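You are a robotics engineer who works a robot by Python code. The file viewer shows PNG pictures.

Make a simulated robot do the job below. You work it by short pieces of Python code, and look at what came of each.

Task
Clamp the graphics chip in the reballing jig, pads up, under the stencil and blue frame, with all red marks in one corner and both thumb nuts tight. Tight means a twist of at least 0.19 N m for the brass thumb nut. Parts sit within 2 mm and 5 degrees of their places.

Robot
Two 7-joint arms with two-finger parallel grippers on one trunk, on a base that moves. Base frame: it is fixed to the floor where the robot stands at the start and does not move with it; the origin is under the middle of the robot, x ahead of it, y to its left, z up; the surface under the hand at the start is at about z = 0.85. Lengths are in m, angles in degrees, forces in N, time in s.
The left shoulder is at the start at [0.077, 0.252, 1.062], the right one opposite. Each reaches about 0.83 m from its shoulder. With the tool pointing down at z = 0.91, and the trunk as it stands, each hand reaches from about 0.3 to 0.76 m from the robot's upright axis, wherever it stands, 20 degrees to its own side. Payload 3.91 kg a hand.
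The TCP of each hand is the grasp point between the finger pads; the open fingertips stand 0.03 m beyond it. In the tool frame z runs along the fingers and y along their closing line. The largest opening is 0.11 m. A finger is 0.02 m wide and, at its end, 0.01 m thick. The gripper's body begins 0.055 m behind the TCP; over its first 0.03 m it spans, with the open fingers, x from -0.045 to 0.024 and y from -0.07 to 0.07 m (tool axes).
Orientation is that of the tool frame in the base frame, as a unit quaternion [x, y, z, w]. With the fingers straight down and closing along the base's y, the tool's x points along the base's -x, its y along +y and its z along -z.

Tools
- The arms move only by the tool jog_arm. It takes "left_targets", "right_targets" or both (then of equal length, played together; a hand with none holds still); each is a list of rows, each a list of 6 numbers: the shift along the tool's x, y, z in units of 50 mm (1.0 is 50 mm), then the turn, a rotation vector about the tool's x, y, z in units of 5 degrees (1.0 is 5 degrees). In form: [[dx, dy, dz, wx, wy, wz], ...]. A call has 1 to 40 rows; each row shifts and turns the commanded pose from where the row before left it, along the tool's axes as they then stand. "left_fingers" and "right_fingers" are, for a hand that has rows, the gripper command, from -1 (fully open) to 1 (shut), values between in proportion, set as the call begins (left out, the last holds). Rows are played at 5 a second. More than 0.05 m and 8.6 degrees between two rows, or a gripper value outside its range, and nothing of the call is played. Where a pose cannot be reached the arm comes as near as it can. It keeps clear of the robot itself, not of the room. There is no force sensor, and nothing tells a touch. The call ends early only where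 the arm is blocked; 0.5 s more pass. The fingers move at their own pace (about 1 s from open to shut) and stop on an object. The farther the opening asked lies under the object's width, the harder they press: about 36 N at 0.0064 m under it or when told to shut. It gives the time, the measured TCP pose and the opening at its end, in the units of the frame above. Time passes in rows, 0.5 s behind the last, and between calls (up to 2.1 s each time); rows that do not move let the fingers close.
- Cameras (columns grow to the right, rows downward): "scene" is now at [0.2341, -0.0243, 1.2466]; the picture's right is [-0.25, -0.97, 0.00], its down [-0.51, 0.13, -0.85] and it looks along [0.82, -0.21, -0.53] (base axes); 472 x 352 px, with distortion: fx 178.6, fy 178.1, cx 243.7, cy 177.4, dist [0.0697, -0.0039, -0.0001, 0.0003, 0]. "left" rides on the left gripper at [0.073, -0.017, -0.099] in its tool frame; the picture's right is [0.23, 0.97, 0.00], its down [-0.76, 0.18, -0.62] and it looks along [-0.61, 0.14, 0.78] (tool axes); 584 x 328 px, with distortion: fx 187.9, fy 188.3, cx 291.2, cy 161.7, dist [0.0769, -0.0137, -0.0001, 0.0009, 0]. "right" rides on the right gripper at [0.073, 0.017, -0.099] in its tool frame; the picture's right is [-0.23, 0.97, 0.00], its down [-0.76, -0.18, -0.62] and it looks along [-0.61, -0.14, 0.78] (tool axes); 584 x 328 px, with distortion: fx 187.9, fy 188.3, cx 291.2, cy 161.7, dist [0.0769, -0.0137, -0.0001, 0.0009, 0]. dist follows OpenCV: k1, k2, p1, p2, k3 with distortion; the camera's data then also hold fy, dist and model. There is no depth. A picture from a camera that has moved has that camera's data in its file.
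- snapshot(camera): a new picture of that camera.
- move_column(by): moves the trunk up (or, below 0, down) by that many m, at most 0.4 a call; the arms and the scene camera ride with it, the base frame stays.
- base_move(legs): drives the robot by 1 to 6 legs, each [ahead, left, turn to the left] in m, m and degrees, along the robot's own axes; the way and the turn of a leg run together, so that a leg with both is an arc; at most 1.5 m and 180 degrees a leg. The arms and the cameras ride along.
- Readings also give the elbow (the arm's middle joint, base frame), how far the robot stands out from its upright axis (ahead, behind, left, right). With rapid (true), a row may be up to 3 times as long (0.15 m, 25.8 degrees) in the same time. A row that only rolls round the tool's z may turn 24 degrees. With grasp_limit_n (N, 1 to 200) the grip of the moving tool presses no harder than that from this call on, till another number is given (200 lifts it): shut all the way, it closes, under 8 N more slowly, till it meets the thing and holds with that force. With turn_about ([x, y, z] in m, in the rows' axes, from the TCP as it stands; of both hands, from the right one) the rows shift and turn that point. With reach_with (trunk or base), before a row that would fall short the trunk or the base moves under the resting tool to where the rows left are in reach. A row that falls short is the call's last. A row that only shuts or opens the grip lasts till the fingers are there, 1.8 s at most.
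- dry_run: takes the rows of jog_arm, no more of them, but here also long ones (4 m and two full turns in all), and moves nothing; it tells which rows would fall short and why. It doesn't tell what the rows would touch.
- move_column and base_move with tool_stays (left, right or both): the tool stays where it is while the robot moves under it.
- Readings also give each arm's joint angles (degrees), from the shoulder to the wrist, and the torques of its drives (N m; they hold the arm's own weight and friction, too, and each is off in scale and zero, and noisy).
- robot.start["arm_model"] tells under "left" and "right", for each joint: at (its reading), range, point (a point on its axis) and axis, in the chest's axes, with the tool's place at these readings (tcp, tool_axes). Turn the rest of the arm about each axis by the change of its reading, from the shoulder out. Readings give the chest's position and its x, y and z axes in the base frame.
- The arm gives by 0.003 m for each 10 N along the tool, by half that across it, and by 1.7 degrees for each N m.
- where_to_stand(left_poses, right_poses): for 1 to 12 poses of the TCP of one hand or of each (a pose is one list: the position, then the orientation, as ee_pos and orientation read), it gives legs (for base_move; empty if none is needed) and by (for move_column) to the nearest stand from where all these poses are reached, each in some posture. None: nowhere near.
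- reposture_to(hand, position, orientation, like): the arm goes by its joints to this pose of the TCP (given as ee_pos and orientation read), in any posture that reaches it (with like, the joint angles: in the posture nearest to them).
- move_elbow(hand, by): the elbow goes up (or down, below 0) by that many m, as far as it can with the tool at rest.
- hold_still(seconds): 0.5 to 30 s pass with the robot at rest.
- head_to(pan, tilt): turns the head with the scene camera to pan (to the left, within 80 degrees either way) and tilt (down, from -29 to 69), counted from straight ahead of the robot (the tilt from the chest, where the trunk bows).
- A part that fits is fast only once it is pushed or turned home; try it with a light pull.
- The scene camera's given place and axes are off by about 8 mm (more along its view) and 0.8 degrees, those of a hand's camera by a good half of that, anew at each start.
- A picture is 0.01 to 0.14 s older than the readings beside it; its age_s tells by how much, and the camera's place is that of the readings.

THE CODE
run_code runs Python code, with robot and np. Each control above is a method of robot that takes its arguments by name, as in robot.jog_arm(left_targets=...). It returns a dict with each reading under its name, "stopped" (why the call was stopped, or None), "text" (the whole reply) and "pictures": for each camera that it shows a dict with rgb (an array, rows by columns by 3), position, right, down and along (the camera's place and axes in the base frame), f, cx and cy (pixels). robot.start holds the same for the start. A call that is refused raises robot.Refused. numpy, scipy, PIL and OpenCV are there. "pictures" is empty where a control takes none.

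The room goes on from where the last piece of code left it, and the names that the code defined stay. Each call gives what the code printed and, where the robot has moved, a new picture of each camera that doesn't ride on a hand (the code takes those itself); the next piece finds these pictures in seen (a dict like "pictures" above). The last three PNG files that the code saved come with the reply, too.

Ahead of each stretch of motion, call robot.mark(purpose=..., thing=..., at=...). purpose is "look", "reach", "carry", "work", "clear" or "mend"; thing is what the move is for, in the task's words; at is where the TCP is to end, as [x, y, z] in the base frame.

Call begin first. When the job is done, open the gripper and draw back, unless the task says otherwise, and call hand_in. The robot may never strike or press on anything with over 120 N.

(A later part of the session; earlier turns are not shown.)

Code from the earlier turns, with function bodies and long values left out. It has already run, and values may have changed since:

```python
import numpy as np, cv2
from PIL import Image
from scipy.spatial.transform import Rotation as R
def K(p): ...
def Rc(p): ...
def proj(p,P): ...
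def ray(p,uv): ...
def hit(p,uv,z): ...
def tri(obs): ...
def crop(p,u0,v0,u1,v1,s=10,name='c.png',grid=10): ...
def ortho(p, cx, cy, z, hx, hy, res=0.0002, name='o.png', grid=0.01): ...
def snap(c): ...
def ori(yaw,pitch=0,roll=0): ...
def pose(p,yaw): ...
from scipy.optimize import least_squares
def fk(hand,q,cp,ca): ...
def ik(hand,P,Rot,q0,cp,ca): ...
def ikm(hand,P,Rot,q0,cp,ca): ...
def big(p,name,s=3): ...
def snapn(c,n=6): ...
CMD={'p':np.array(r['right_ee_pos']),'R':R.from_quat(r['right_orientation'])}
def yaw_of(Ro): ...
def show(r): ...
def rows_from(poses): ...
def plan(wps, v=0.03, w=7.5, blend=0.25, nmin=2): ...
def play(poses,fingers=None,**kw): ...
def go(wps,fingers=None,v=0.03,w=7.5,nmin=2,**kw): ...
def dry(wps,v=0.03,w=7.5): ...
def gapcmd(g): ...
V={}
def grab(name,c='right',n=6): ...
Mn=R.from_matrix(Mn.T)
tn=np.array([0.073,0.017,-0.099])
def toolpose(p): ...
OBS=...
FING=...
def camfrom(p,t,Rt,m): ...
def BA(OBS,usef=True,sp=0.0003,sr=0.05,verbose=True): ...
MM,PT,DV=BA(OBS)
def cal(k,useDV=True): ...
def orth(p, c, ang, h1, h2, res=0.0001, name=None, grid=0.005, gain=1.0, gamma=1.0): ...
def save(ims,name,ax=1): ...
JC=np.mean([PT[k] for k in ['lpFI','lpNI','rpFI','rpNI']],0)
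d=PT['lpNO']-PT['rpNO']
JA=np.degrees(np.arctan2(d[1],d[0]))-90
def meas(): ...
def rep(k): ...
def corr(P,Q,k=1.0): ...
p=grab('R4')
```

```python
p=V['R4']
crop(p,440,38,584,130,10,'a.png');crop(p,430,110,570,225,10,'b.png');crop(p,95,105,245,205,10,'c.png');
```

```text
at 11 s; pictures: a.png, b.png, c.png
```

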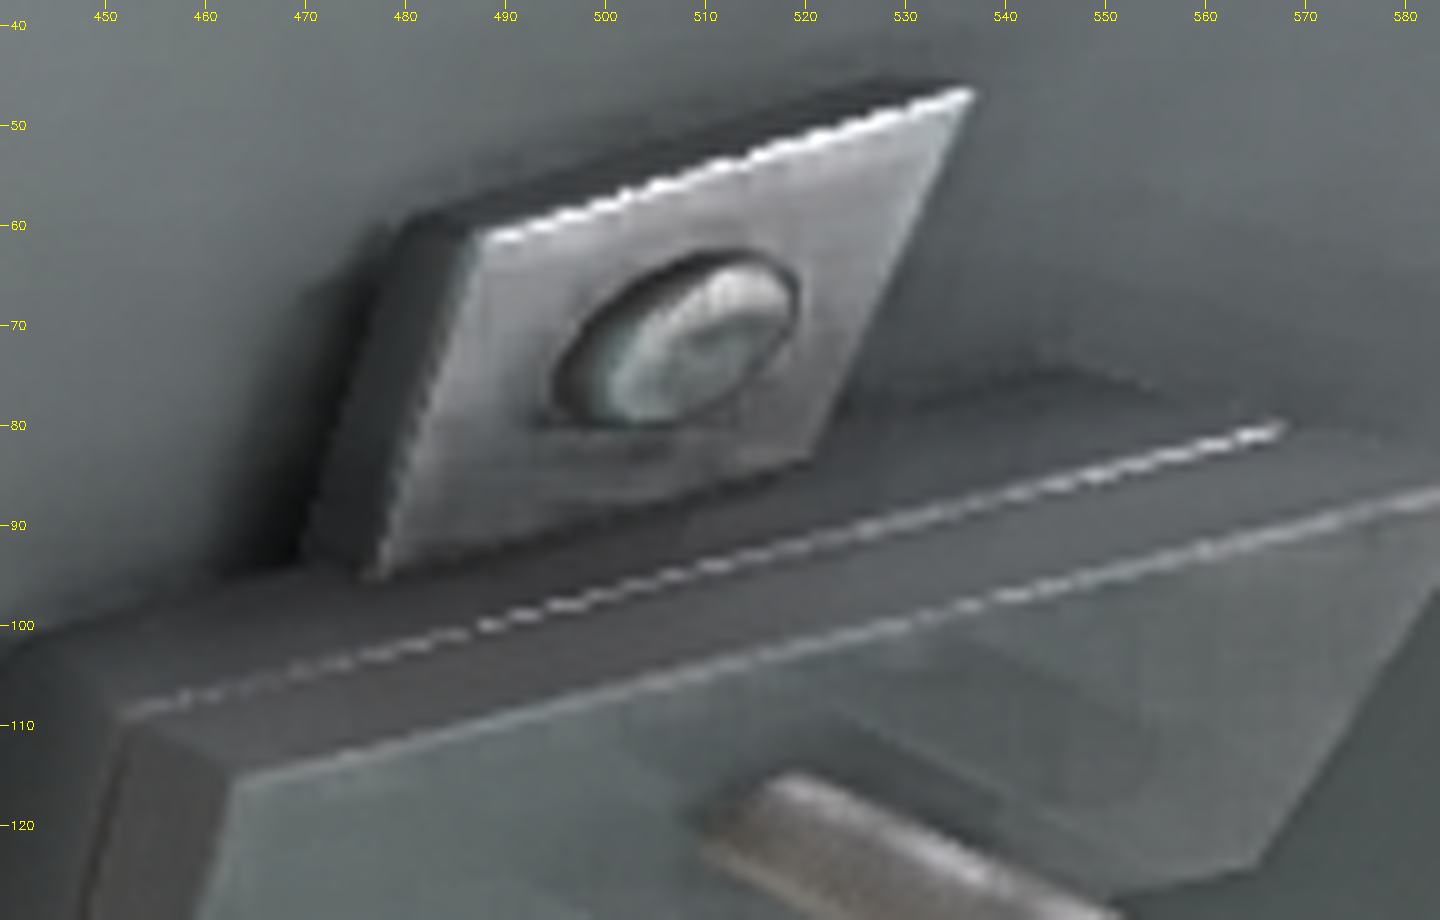

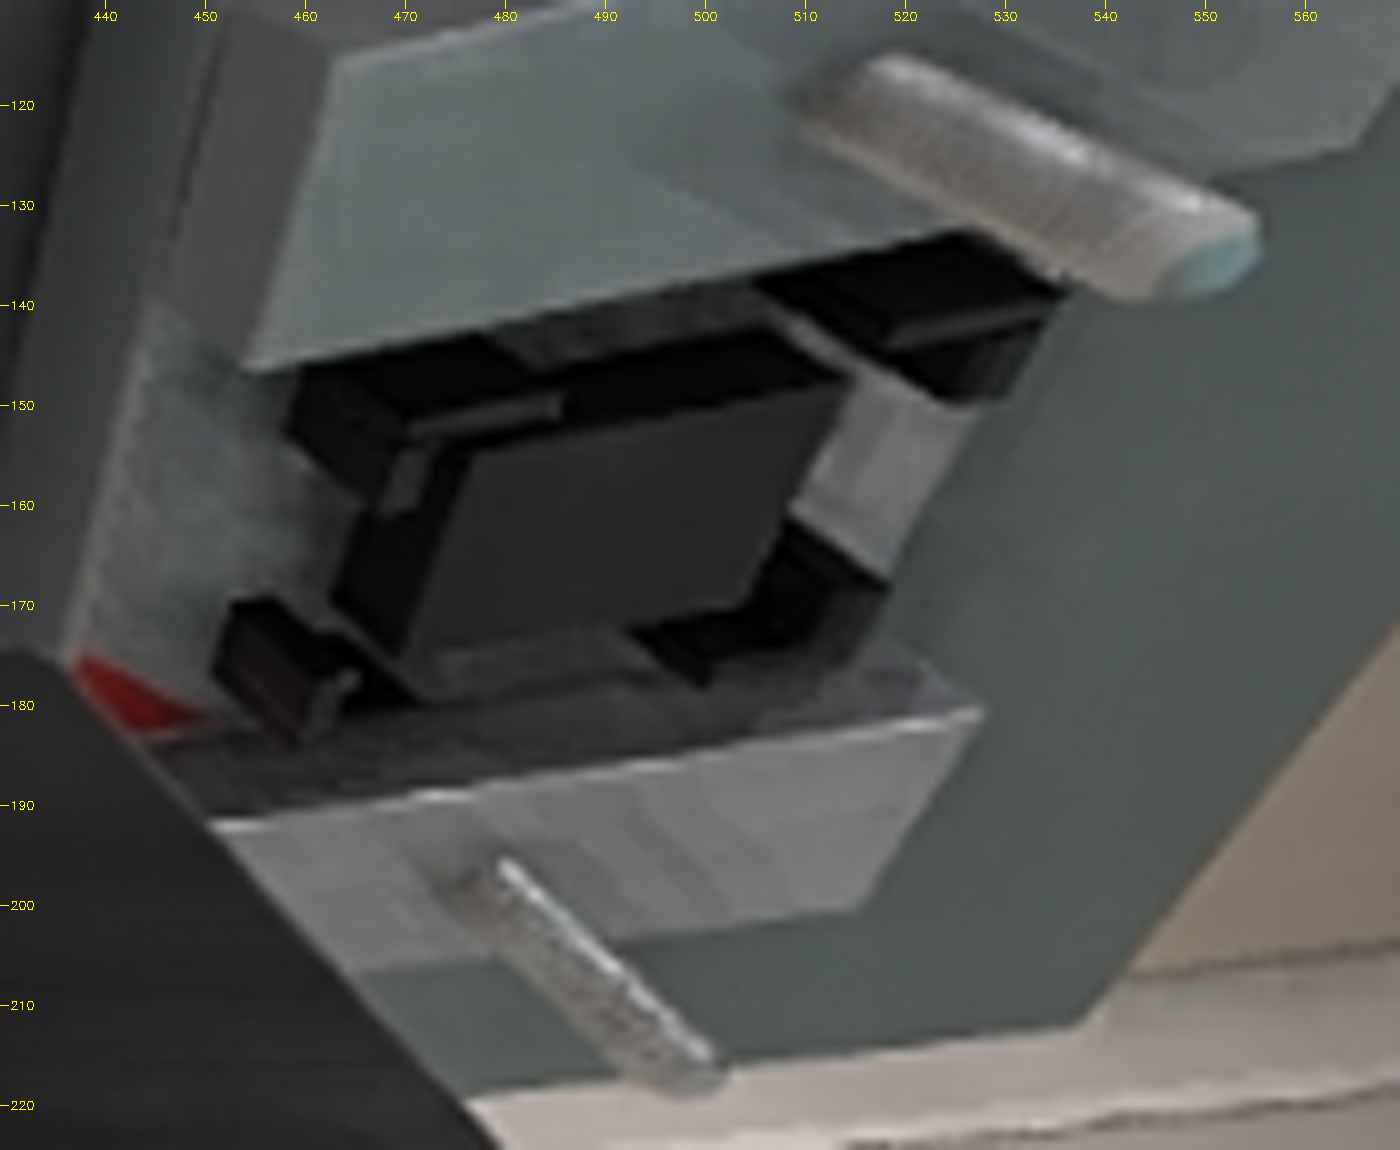

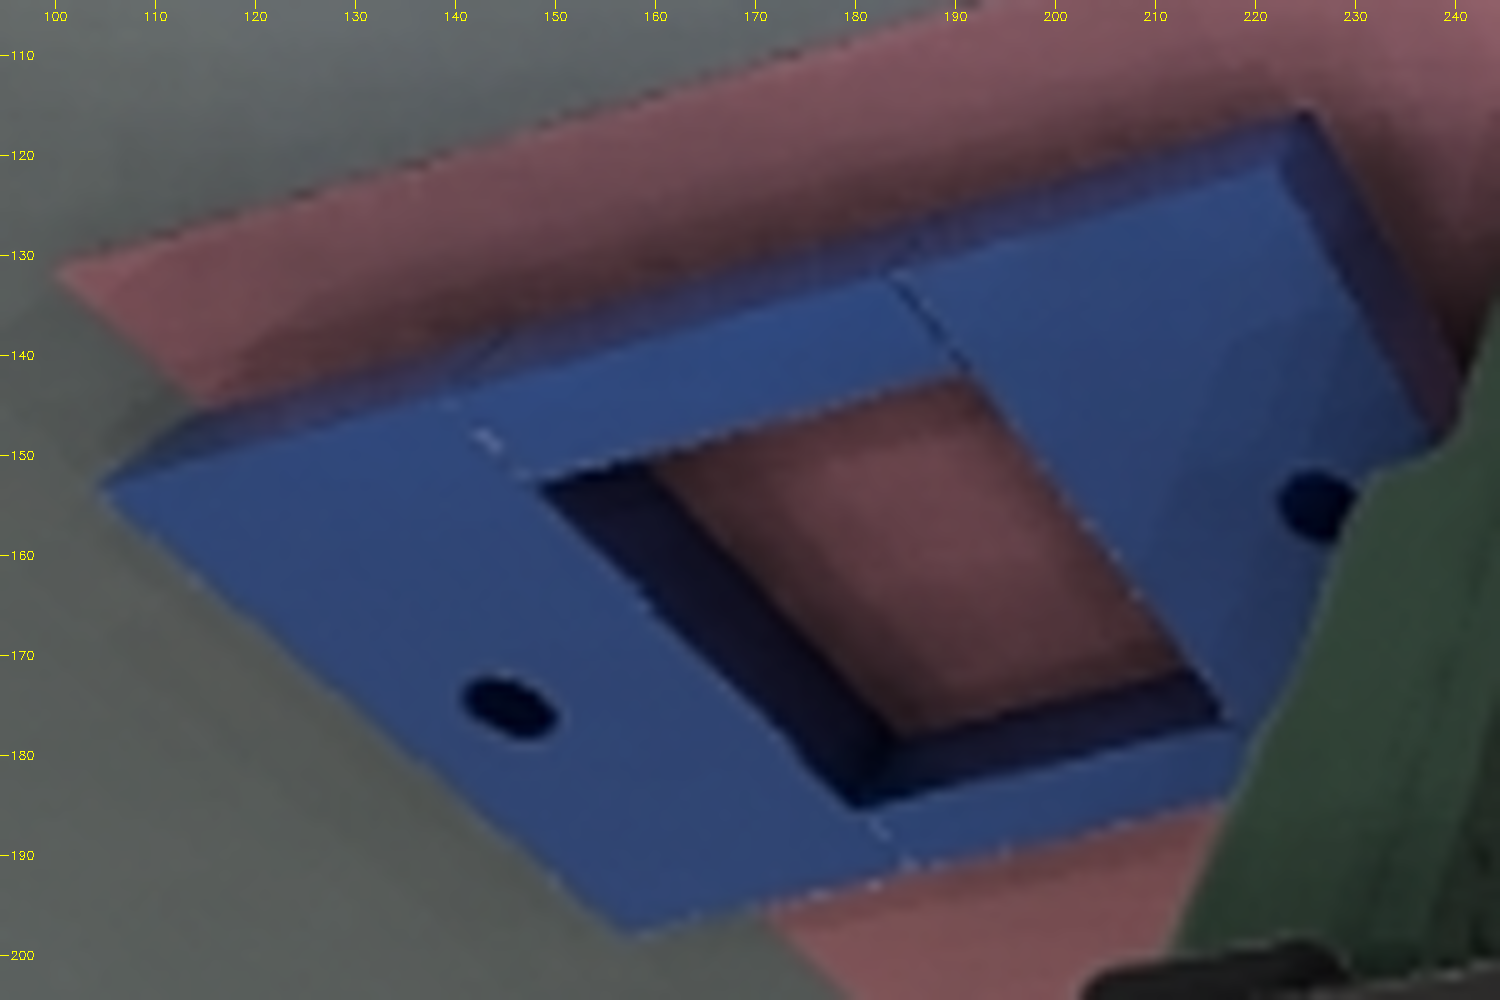

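```python
OBS['R4']={'tabN':(537.1,46.6),'tabF':(487.9,61.0),'rpFO':(462.7,115.7),'rpNI':(565.1,123.9),'rpFI':(453.6,146.8),'lpNI':(527.9,180.4),'lpNO':(515.4,200.3),
'matFR':(99.7,131.3),'frF':(145.5,175.3),'frN':(226.7,155.3),'frFR':(104.2,153.6),'frNR':(222.0,121.3),'frFL':(156.9,198.4),'matNR':(370.2,46.8),'chip':(287.0,130.2),'chipFL':(274.7,147.4),'chipNL':(307.8,141.4)}
OBS['R3'].update({'frFR':(135.9,119.5),'frNR':(234.6,99.7),'frFL':(171.5,164.0),'chipFL':(272.9,126.6),'chipNL':(299.4,123.4)})
FING+=[(0.0396,1,1,(310.3,116.4)),(0.0396,1,-1,(258.0,127.5)),(0.0396,-1,-1,(265.1,145.9))]
BA(OBS,False,verbose=False,sp=0.0005,sr=0.1)
MM,PT,DV=BA(OBS,sp=0.0005,sr=0.1)
def tp(k):
    t,Rt=toolpose(V[k]); 
    if k in DV: t=t+DV[k][:3]; Rt=R.from_rotvec(DV[k][3:])*Rt
    return t,Rt
t,Rt=tp('R4');print(t,'chip in tool',Rt.inv().apply(PT['chip']-t))
save([orth(cal(k),PT['chip'],-23.8,0.02,0.02,0.00006) for k in ['R3','R4']],'b.png')
for k in ['R1','R2','R3','R4']: print(k,np.round((V[k]['tcp']-tp(k)[0])*1e3,1))
```

```text
cost 22.9 m mm [ 1.69  3.79 -0.43] deg [-0.57  0.27 -0.61] sd [1.37 1.2  4.01] [0.18 0.2  0.27] fg [-0.  0.  0.]
cost 27.6 m mm [ 0.5   3.45 -1.79] deg [-0.47  0.4  -0.56] sd [0.54 0.45 1.2 ] [0.14 0.13 0.13] fg [-0.87  0.79  0.08]
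R0 [0.08 0.31 0.12] [ 0.07 -0.04  0.05]
R1 [ 0.21 -0.46 -0.04] [-0.06 -0.    0.  ]
R2 [-0.4   0.18  0.11] [0.02 0.01 0.02]
R3 [ 0.99 -0.31  0.33] [-0.07 -0.05 -0.06]
R4 [-0.8   0.25 -0.58] [0.02 0.   0.  ]
chip [ 0.6545 -0.2057  0.8528]
chipFL [ 0.6739 -0.198   0.8522]
chipNL [ 0.6477 -0.185   0.8501]
frF [ 0.7736 -0.2471  0.8673]
frFL [ 0.794  -0.2251  0.8675]
frFR [ 0.7738 -0.2767  0.8683]
frN [ 0.7029 -0.2218  0.8666]
frNR [ 0.6825 -0.244   0.8667]
lpFI [ 0.5781 -0.0871  0.8731]
lpFO [ 0.5894 -0.0629  0.868 ]
lpNI [ 0.524  -0.0682  0.8738]
lpNO [ 0.5317 -0.045   0.8737]
matFR [ 0.7768 -0.2898  0.8516]
matNL [ 0.6464 -0.0322  0.8496]
matNR [ 0.5797 -0.2203  0.8506]
nut1 [ 0.6653 -0.1393  0.8645]
nut2 [ 0.7077 -0.1597  0.8644]
rpFI [ 0.5613 -0.1346  0.8735]
rpFO [ 0.5534 -0.1578  0.8736]
rpNI [ 0.5068 -0.1156  0.8733]
rpNO [ 0.4989 -0.1386  0.8729]
tabF [ 0.5295 -0.1726  0.856 ]
tabN [ 0.5078 -0.1648  0.8553]
{'R0': {'chip': [0.2, 0.2], 'nut1': [-0.0, -0.1], 'matNR': [0.1, -0.1]}, 'R1': {'rpNO': [-0.2, 0.1], 'rpNI': [0.1, 0.1], 'rpFI': [-0.2, -0.0], 'rpFO': [-0.0, -0.0], 'lpNI': [0.3, -0.1], 'lpNO': [-0.4, -0.0], 'lpFO': [0.0, -0.0], 'lpFI': [0.2, 0.1], 'matNR': [-0.1, 0.2], 'matNL': [0.1, -0.1], 'matFR': [0.1, -0.3], 'chip': [0.1, 0.2], 'nut1': [-0.0, 0.1], 'nut2': [-0.0, -0.0], 'frN': [-0.0, -0.1], 'frF': [-0.1, -0.1]}, 'R2': {'rpNO': [0.2, 0.0], 'rpNI': [-0.1, -0.2], 'rpFI': [-0.1, -0.2], 'rpFO': [-0.0, 0.0], 'lpNI': [-0.2, -0.1], 'lpNO': [0.3, 0.1], 'lpFO': [-0.0, 0.0], 'lpFI': [0.0, 0.1], 'tabN': [0.0, 0.0], 'tabF': [-0.4, -0.2], 'matNR': [0.2, -0.0], 'matNL': [-0.1, 0.0], 'chip': [0.3, 0.3], 'nut1': [0.0, -0.0], 'frN': [-0.0, -0.0]}, 'R3': {'chip': [0.0, -0.1], 'nut1': [0.0, 0.0], 'nut2': [-0.0, 0.0], 'frN': [-0.0, 0.1], 'frF': [-0.1, 0.1], 'matFR': [-0.1, -0.3],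 'matNR': [-0.2, 0.1], 'rpFO': [0.2, -0.0], 'rpNO': [0.0, -0.1], 'rpNI': [-0.2, 0.3], 'rpFI': [-0.3, 0.1], 'lpFI': [0.1, -0.2], 'lpNI': [0.1, -0.2], 'lpNO': [-0.1, 0.1], 'tabN': [0.0, 0.1], 'tabF': [0.3, -0.1], 'frFR': [0.1, 0.3], 'frNR': [0.1, 0.1], 'frFL': [-0.1, -0.1], 'chipFL': [-0.1, -0.0], 'chipNL': [-0.1, -0.0]}, 'R4': {'tabN': [-0.0, -0.1], 'tabF': [-0.2, 0.2], 'rpFO': [-0.1, 0.1], 'rpNI': [0.1, -0.1], 'rpFI': [0.1, 0.1], 'lpNI': [-0.1, 0.2], 'lpNO': [0.1, -0.2], 'matFR': [0.1, 0.3], 'frF': [0.0, -0.0], 'frN': [-0.0, -0.0], 'frFR': [-0.1, -0.2], 'frNR': [-0.1, -0.1], 'frFL': [0.1, 0.1], 'matNR': [0.2, -0.2], 'chip': [0.1, -0.2], 'chipFL': [0.1, 0.0], 'chipNL': [0.1, 0.0]}, 'f': [[0.3, -0.1], [0.1, -0.4], [0.4, -0.1], [0.0, -0.1], [-0.3, -0.0], [0.2, 0.3], [-0.1, 0.3], [-0.1, 0.1], [-0.2, -0.3], [-0.2, 0.3]]}
[ 0.65462046 -0.20627067  0.88711649] chip in tool [-0.00044887  0.00051214  0.03435464]
R1 [ 0.3 -1.4  0.2]
R2 [-0.2 -0.3 -0.8]
R3 [-0.8 -1.3  0.1]
R4 [-0.4  0.5 -0.4]
at 11 s; pictures: b.png
```

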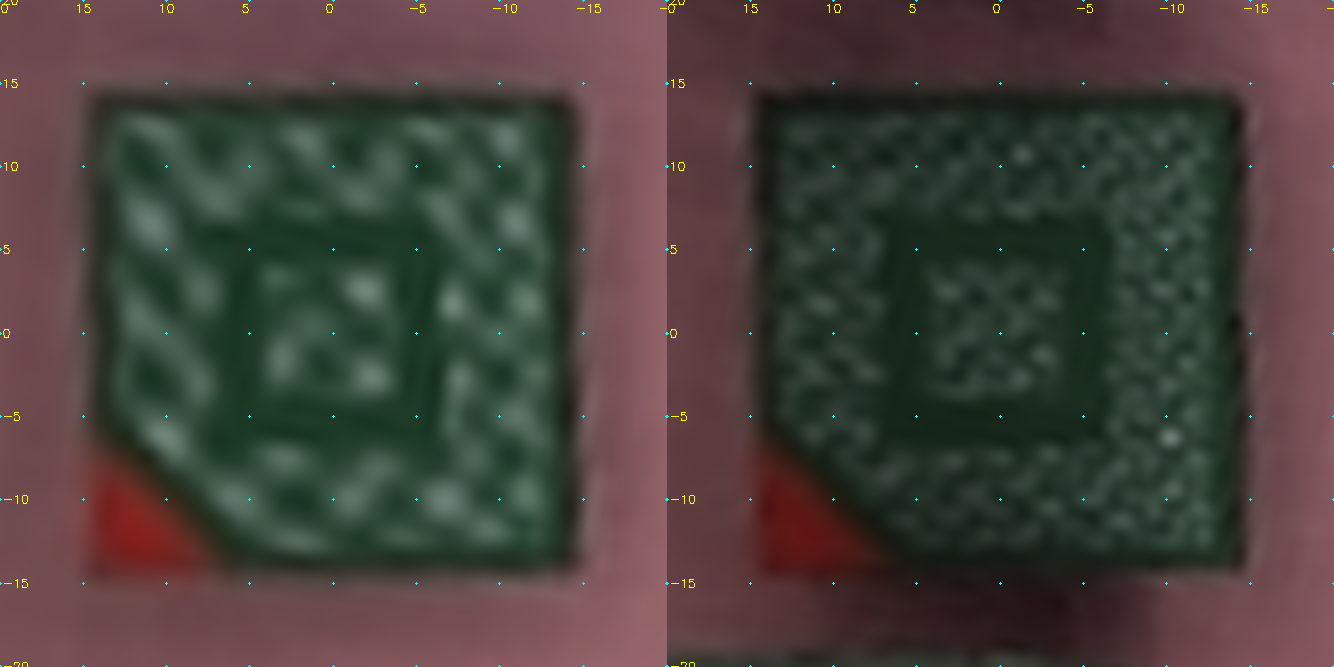

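```python
def rel(d,dyaw=0,**kw): return go([(CMD['p']+np.array(d,float),R.from_euler('z',dyaw,degrees=True)*CMD['R'])],**kw)
rel([0,0.0003,-0.006])
p=grab('R5');rep('R5');crop(p,230,90,350,190,11,'a.png');big(p,'b.png')
```

```text
t 11.5 stop None pos [0.6536, -0.2053, 0.8816] yaw 66.33 tilt [ 0.32 -0.07] gap 0.0396 | meas-cmd mm [-0.8 -0.   2.4] deg [-0.1  -0.09  0.08]
   q [-15.0, 126.6, 33.6, 106.4, 109.1, -65.6, -29.9] tau [11.39, 4.74, 5.09, -1.22, -0.08, 0.07, -0.05] chest [0.219, 0.1593, 1.0733]
R5 tool [ 0.6545 -0.2056  0.8796] yaw 66.41 tilt [ 0.27 -0.12] | -cmd [ 0.06 -0.37  0.35] [-0.15 -0.04  0.16]
at 12 s; pictures: scene, a.png, b.png
```

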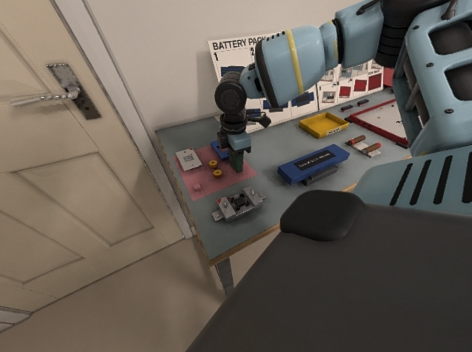

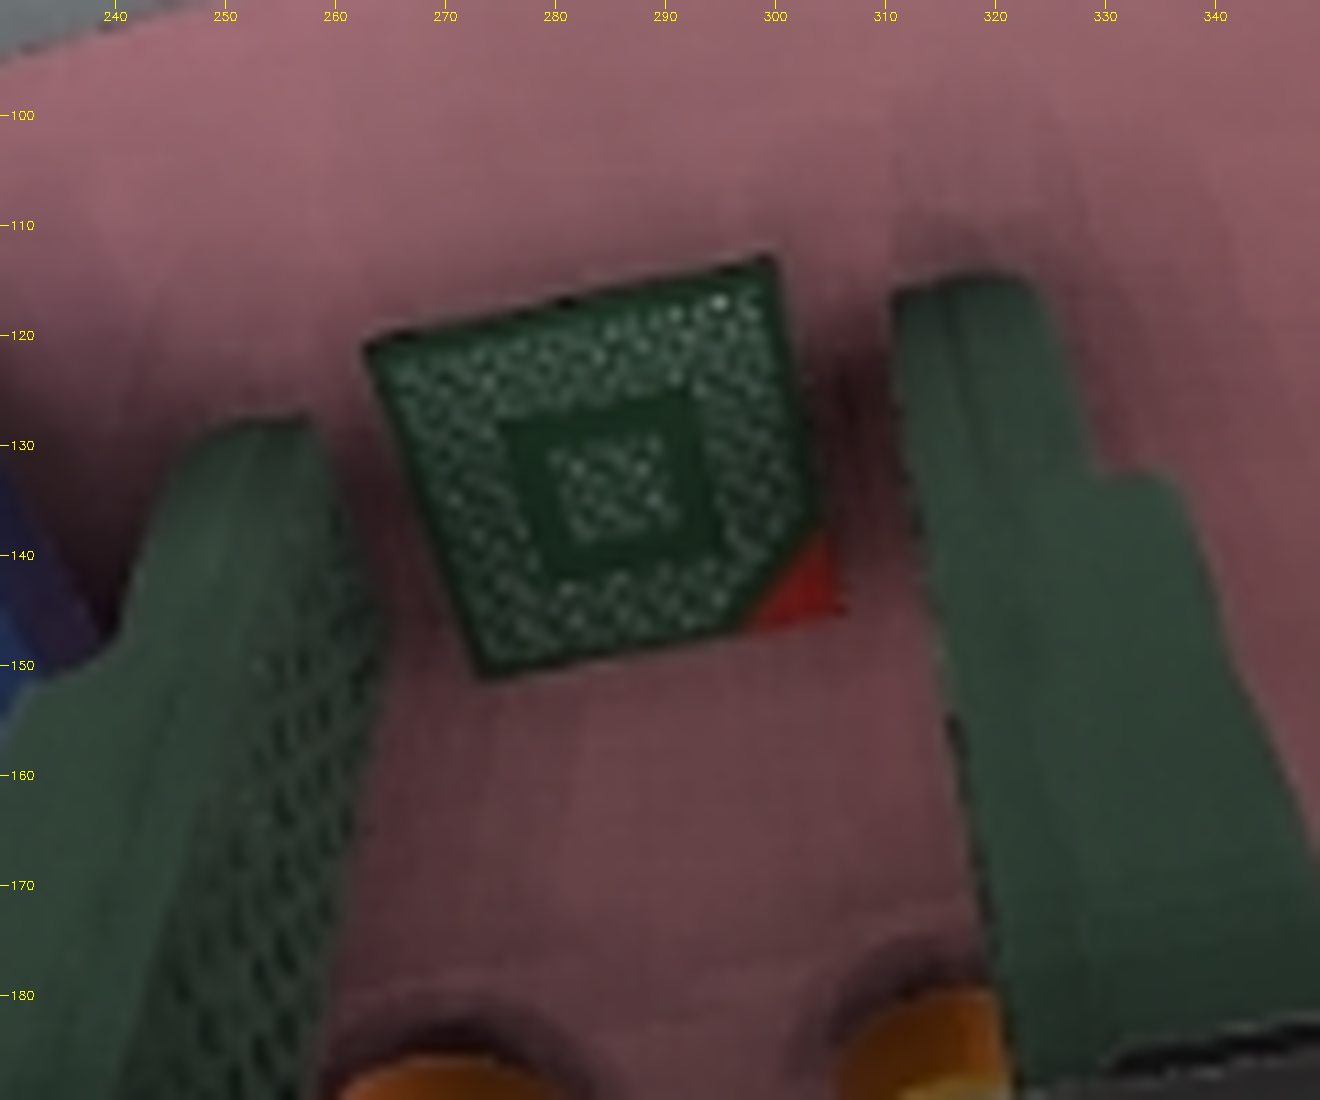

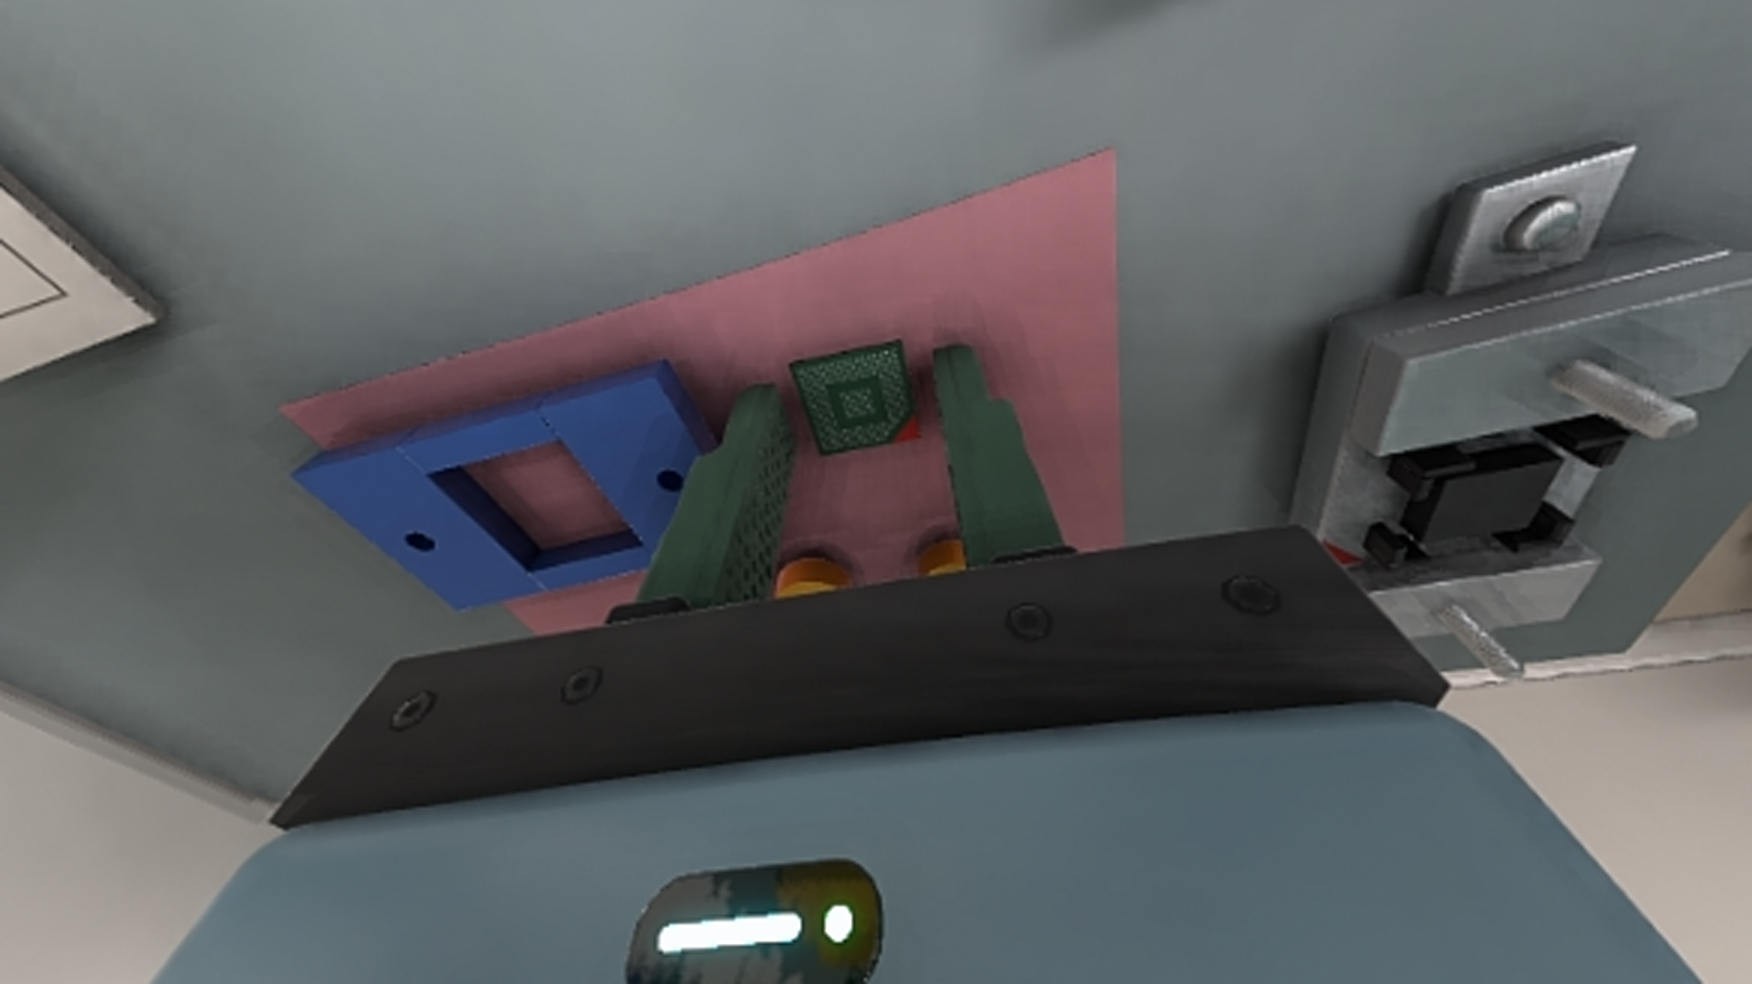

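```python
from scipy import ndimage as ndi
def patch(c,P,h,res):
    n=int(h/res); a=np.arange(-n,n+1)*res
    G=np.array(P)+a[:,None,None]*np.array([1.,0,0])+a[None,:,None]*np.array([0,1.,0])
    uv=proj(c,G).astype(np.float32)
    ok=(uv[...,0].min()>1)&(uv[...,0].max()<582)&(uv[...,1].min()>1)&(uv[...,1].max()<326)
    return cv2.remap(c['rgb'],uv[...,0],uv[...,1],cv2.INTER_CUBIC).astype(np.float32),ok
def track(cref,cnew,P,h=0.004,s=0.003,res=0.0002):
    A,o1=patch(cref,P,h,res);B,o2=patch(cnew,P,h+s,res)
    if not(o1 and o2): return None,0
    A=cv2.GaussianBlur(A,(0,0),1.5);B=cv2.GaussianBlur(B,(0,0),1.5)
    m=cv2.matchTemplate(B,A,cv2.TM_CCOEFF_NORMED); i,j=np.unravel_index(m.argmax(),m.shape)
    if i in(0,m.shape[0]-1) or j in (0,m.shape[1]-1): return None,0
    di=.5*(m[i-1,j]-m[i+1,j])/(m[i-1,j]-2*m[i,j]+m[i+1,j]);dj=.5*(m[i,j-1]-m[i,j+1])/(m[i,j-1]-2*m[i,j]+m[i,j+1])
    c0=(m.shape[0]-1)/2
    return proj(cnew,np.array(P)+[(i+di-c0)*res,(j+dj-c0)*res,0]),m[i,j]
def pnp(k,obs,sp=0.001,sr=0.1,pts=None):
    pts=pts or PT
    t,Rt=toolpose(V[k]); ns=list(obs); X=np.array([pts[n] for n in ns]);U=np.array([obs[n] for n in ns])
    f=lambda d:np.r_[((proj(camfrom(V[k],t+d[:3],R.from_rotvec(d[3:])*Rt,MM),X)-U)/0.25).ravel(),d[:3]/sp,d[3:]/np.radians(sr)]
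    s=least_squares(f,np.zeros(6),x_scale=0.001,loss='soft_l1'); DV[k]=s.x
    print(k,'pnp dv',np.round(s.x[:3]*1e3,2),np.round(np.degrees(s.x[3:]),2),'res',{n:np.round(e*0.25,1).tolist() for n,e in zip(ns,s.fun[:-6].reshape(-1,2))})
    t,Rt=tp(k); print('  tool',np.round(t,4),'yaw %.2f'%yaw_of(Rt),'tilt',np.round(np.degrees(Rt.apply([0,0,1])[:2]),2),'-cmd',np.round((t-CMD['p'])*1e3,2))
    return t,Rt
def locate(k,ref,names,thr=0.85,pts=None):
    pts=pts or PT
    for it in range(2):
        obs={}
        for n in names:
            uv,sc=track(cal(ref),cal(k),pts[n])
            if sc>thr: obs[n]=uv
        if it==0:
            import io,contextlib
            with contextlib.redirect_stdout(io.StringIO()): pnp(k,obs,pts=pts)
    V[k]['obs']=obs
    return pnp(k,obs,pts=pts)
t,Rt=locate('R5','R4',['chip','chipFL','chipNL','matNR','matFR','frF','frN','frFR','frNR','frFL','tabN','tabF','rpFO','rpFI','lpNI','lpNO'])
print('chip in tool',Rt.inv().apply(PT['chip']-t))
```

```text
R5 pnp dv [-0.68 -0.05  1.73] [ 0.03 -0.02 -0.06] res {'chipFL': [0.1, -0.1], 'chipNL': [0.2, -0.1], 'matNR': [0.1, -0.0], 'matFR': [-0.1, 0.0], 'frF': [0.1, -0.0], 'frN': [-0.4, -0.1], 'frFR': [-0.1, 0.1], 'frNR': [-0.0, -0.1], 'frFL': [0.1, 0.1], 'tabN': [-0.1, 0.2], 'tabF': [0.1, 0.1], 'rpFO': [-0.4, -0.0], 'rpFI': [0.0, -0.1], 'lpNI': [0.4, 0.1], 'lpNO': [0.0, -0.1]}
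  tool [ 0.6538 -0.2057  0.8813] yaw 66.36 tilt [ 0.29 -0.09] -cmd [-0.62 -0.42  2.08]
chip in tool [-0.00022792 -0.00055365  0.02855779]
at 12 s; pictures: none, as the robot has not moved
```

```python
def grip(f,**kw): return play([(CMD['p'],CMD['R'])],f,**kw)
grip(1,grasp_limit_n=10)
p=grab('R6');crop(p,230,90,350,190,11,'a.png')
t,Rt=locate('R6','R5',['matNR','matFR','frF','frN','frFR','frNR','frFL','tabN','tabF','rpFO','rpFI','lpNI','lpNO'])
```

```text
t 12.9 stop None pos [0.6536, -0.2053, 0.8815] yaw 66.33 tilt [0. 0.] gap 0.0283 | meas-cmd mm [-0.8 -0.   2.3] deg [-0.03  0.23  0.08]
   q [-15.1, 126.7, 33.7, 106.1, 109.4, -65.8, -30.2] tau [11.53, 4.58, 4.96, -1.31, -0.08, -0.03, -0.05] chest [0.2189, 0.1594, 1.0733]
R6 pnp dv [-0.27  0.34  1.28] [-0.01  0.01 -0.01] res {'matNR': [0.2, 0.1], 'matFR': [0.1, -0.0], 'frF': [-0.0, 0.1], 'frN': [0.1, 0.0], 'frFR': [0.0, 0.1], 'frNR': [-0.2, 0.1], 'frFL': [-0.1, -0.1], 'tabN': [-0.0, -0.1], 'tabF': [0.1, -0.1], 'rpFO': [-0.1, 0.0], 'rpFI': [0.2, -0.1], 'lpNI': [-0.6, 0.4], 'lpNO': [0.1, 0.0]}
  tool [ 0.6539 -0.2057  0.8812] yaw 66.35 tilt [-0.02 -0.02] -cmd [-0.55 -0.47  1.93]
at 13 s; pictures: scene, a.png
```

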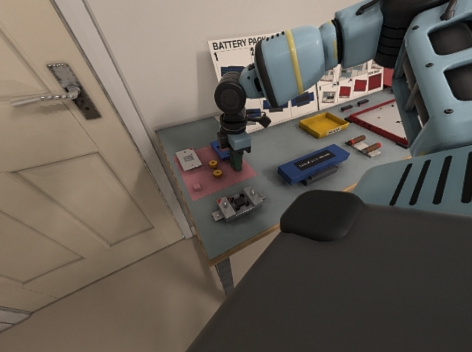

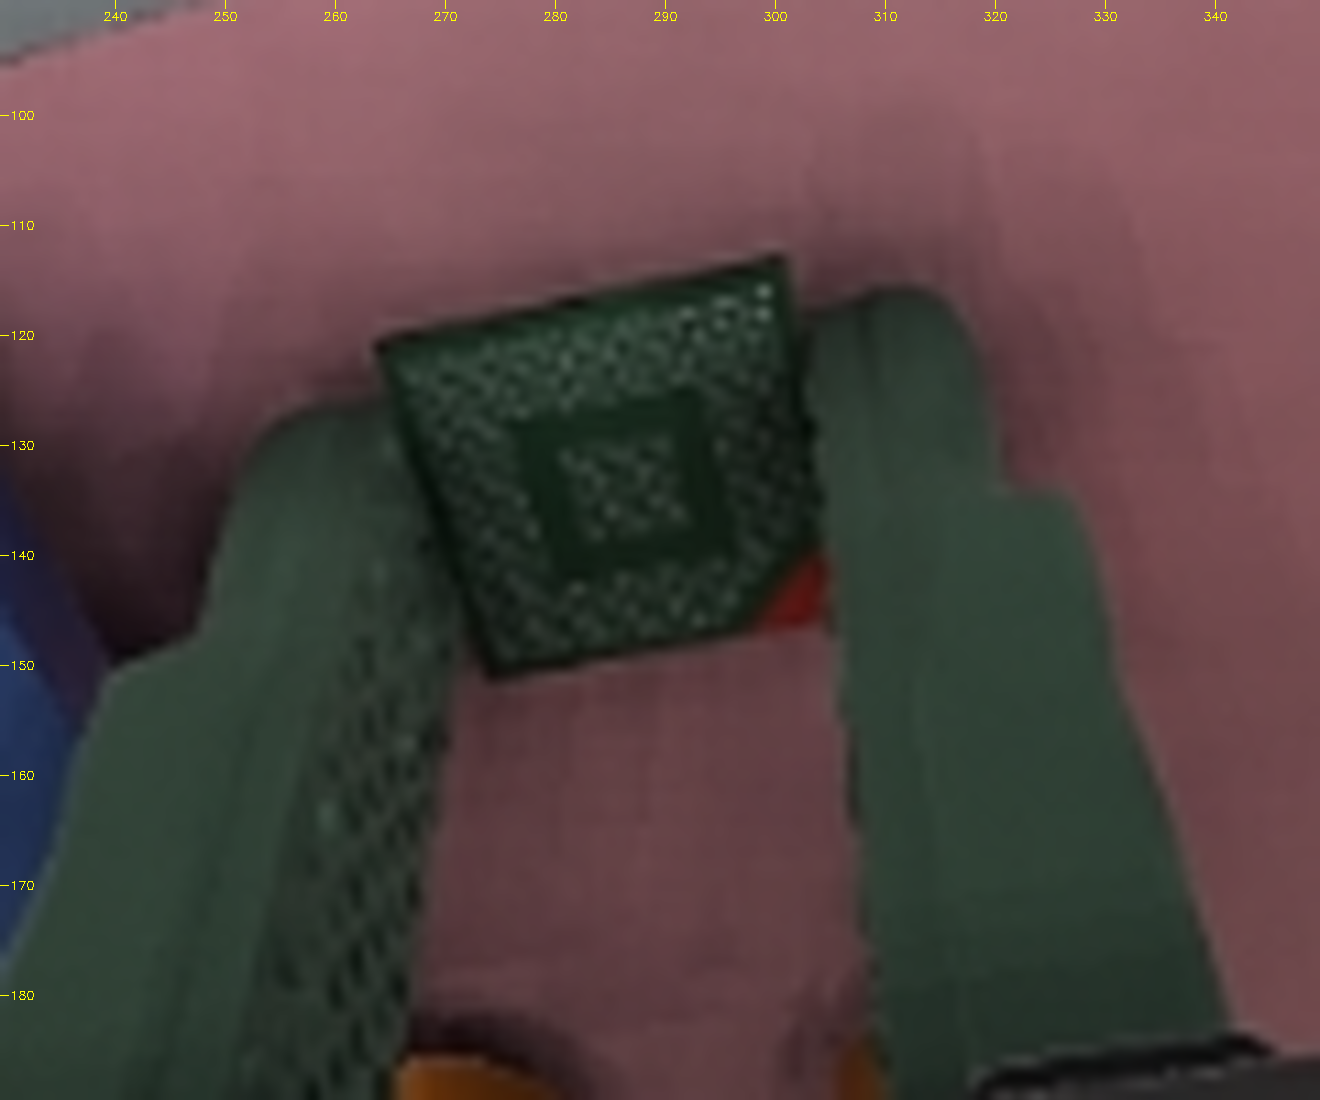

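```python
JC=np.mean([PT[k] for k in ['lpFI','lpNI','rpFI','rpNI']],0); print(JC)
robot.mark(purpose='carry',thing='graphics chip',at=[0.5425,-0.1014,0.904])
p0=CMD['p']
r=go([(p0+[0,0,0.025],CMD['R']),([0.63,-0.183,0.942],ori(48)),([0.555,-0.113,0.942],ori(-10)),([0.5425,-0.1025,0.925],ori(-19.35)),([0.5425,-0.1025,0.912],ori(-19.35))],v=0.02)
p=grab('R7');rep('R7');crop(p,205,75,365,195,9,'a.png');big(p,'b.png')
```

```text
[ 0.54254414 -0.10136989  0.8734474 ]
t 16.6 stop None pos [0.5424, -0.1029, 0.9125] yaw -19.34 tilt [-0.02 -0.11] gap 0.0283 | meas-cmd mm [-0.1 -0.4  0.5] deg [-0.11  0.02  0.01]
   q [-1.0, 133.1, 31.1, 133.3, 111.0, -59.9, 80.4] tau [10.54, 3.44, 4.26, -0.98, -0.04, -0.09, -0.01] chest [0.2191, 0.1593, 1.0737]
R7 tool [ 0.5417 -0.1027  0.9123] yaw -19.27 tilt [-0.12 -0.16] | -cmd [-0.81 -0.22  0.28] [-0.16  0.12  0.08]
at 17 s; pictures: scene, a.png, b.png
```

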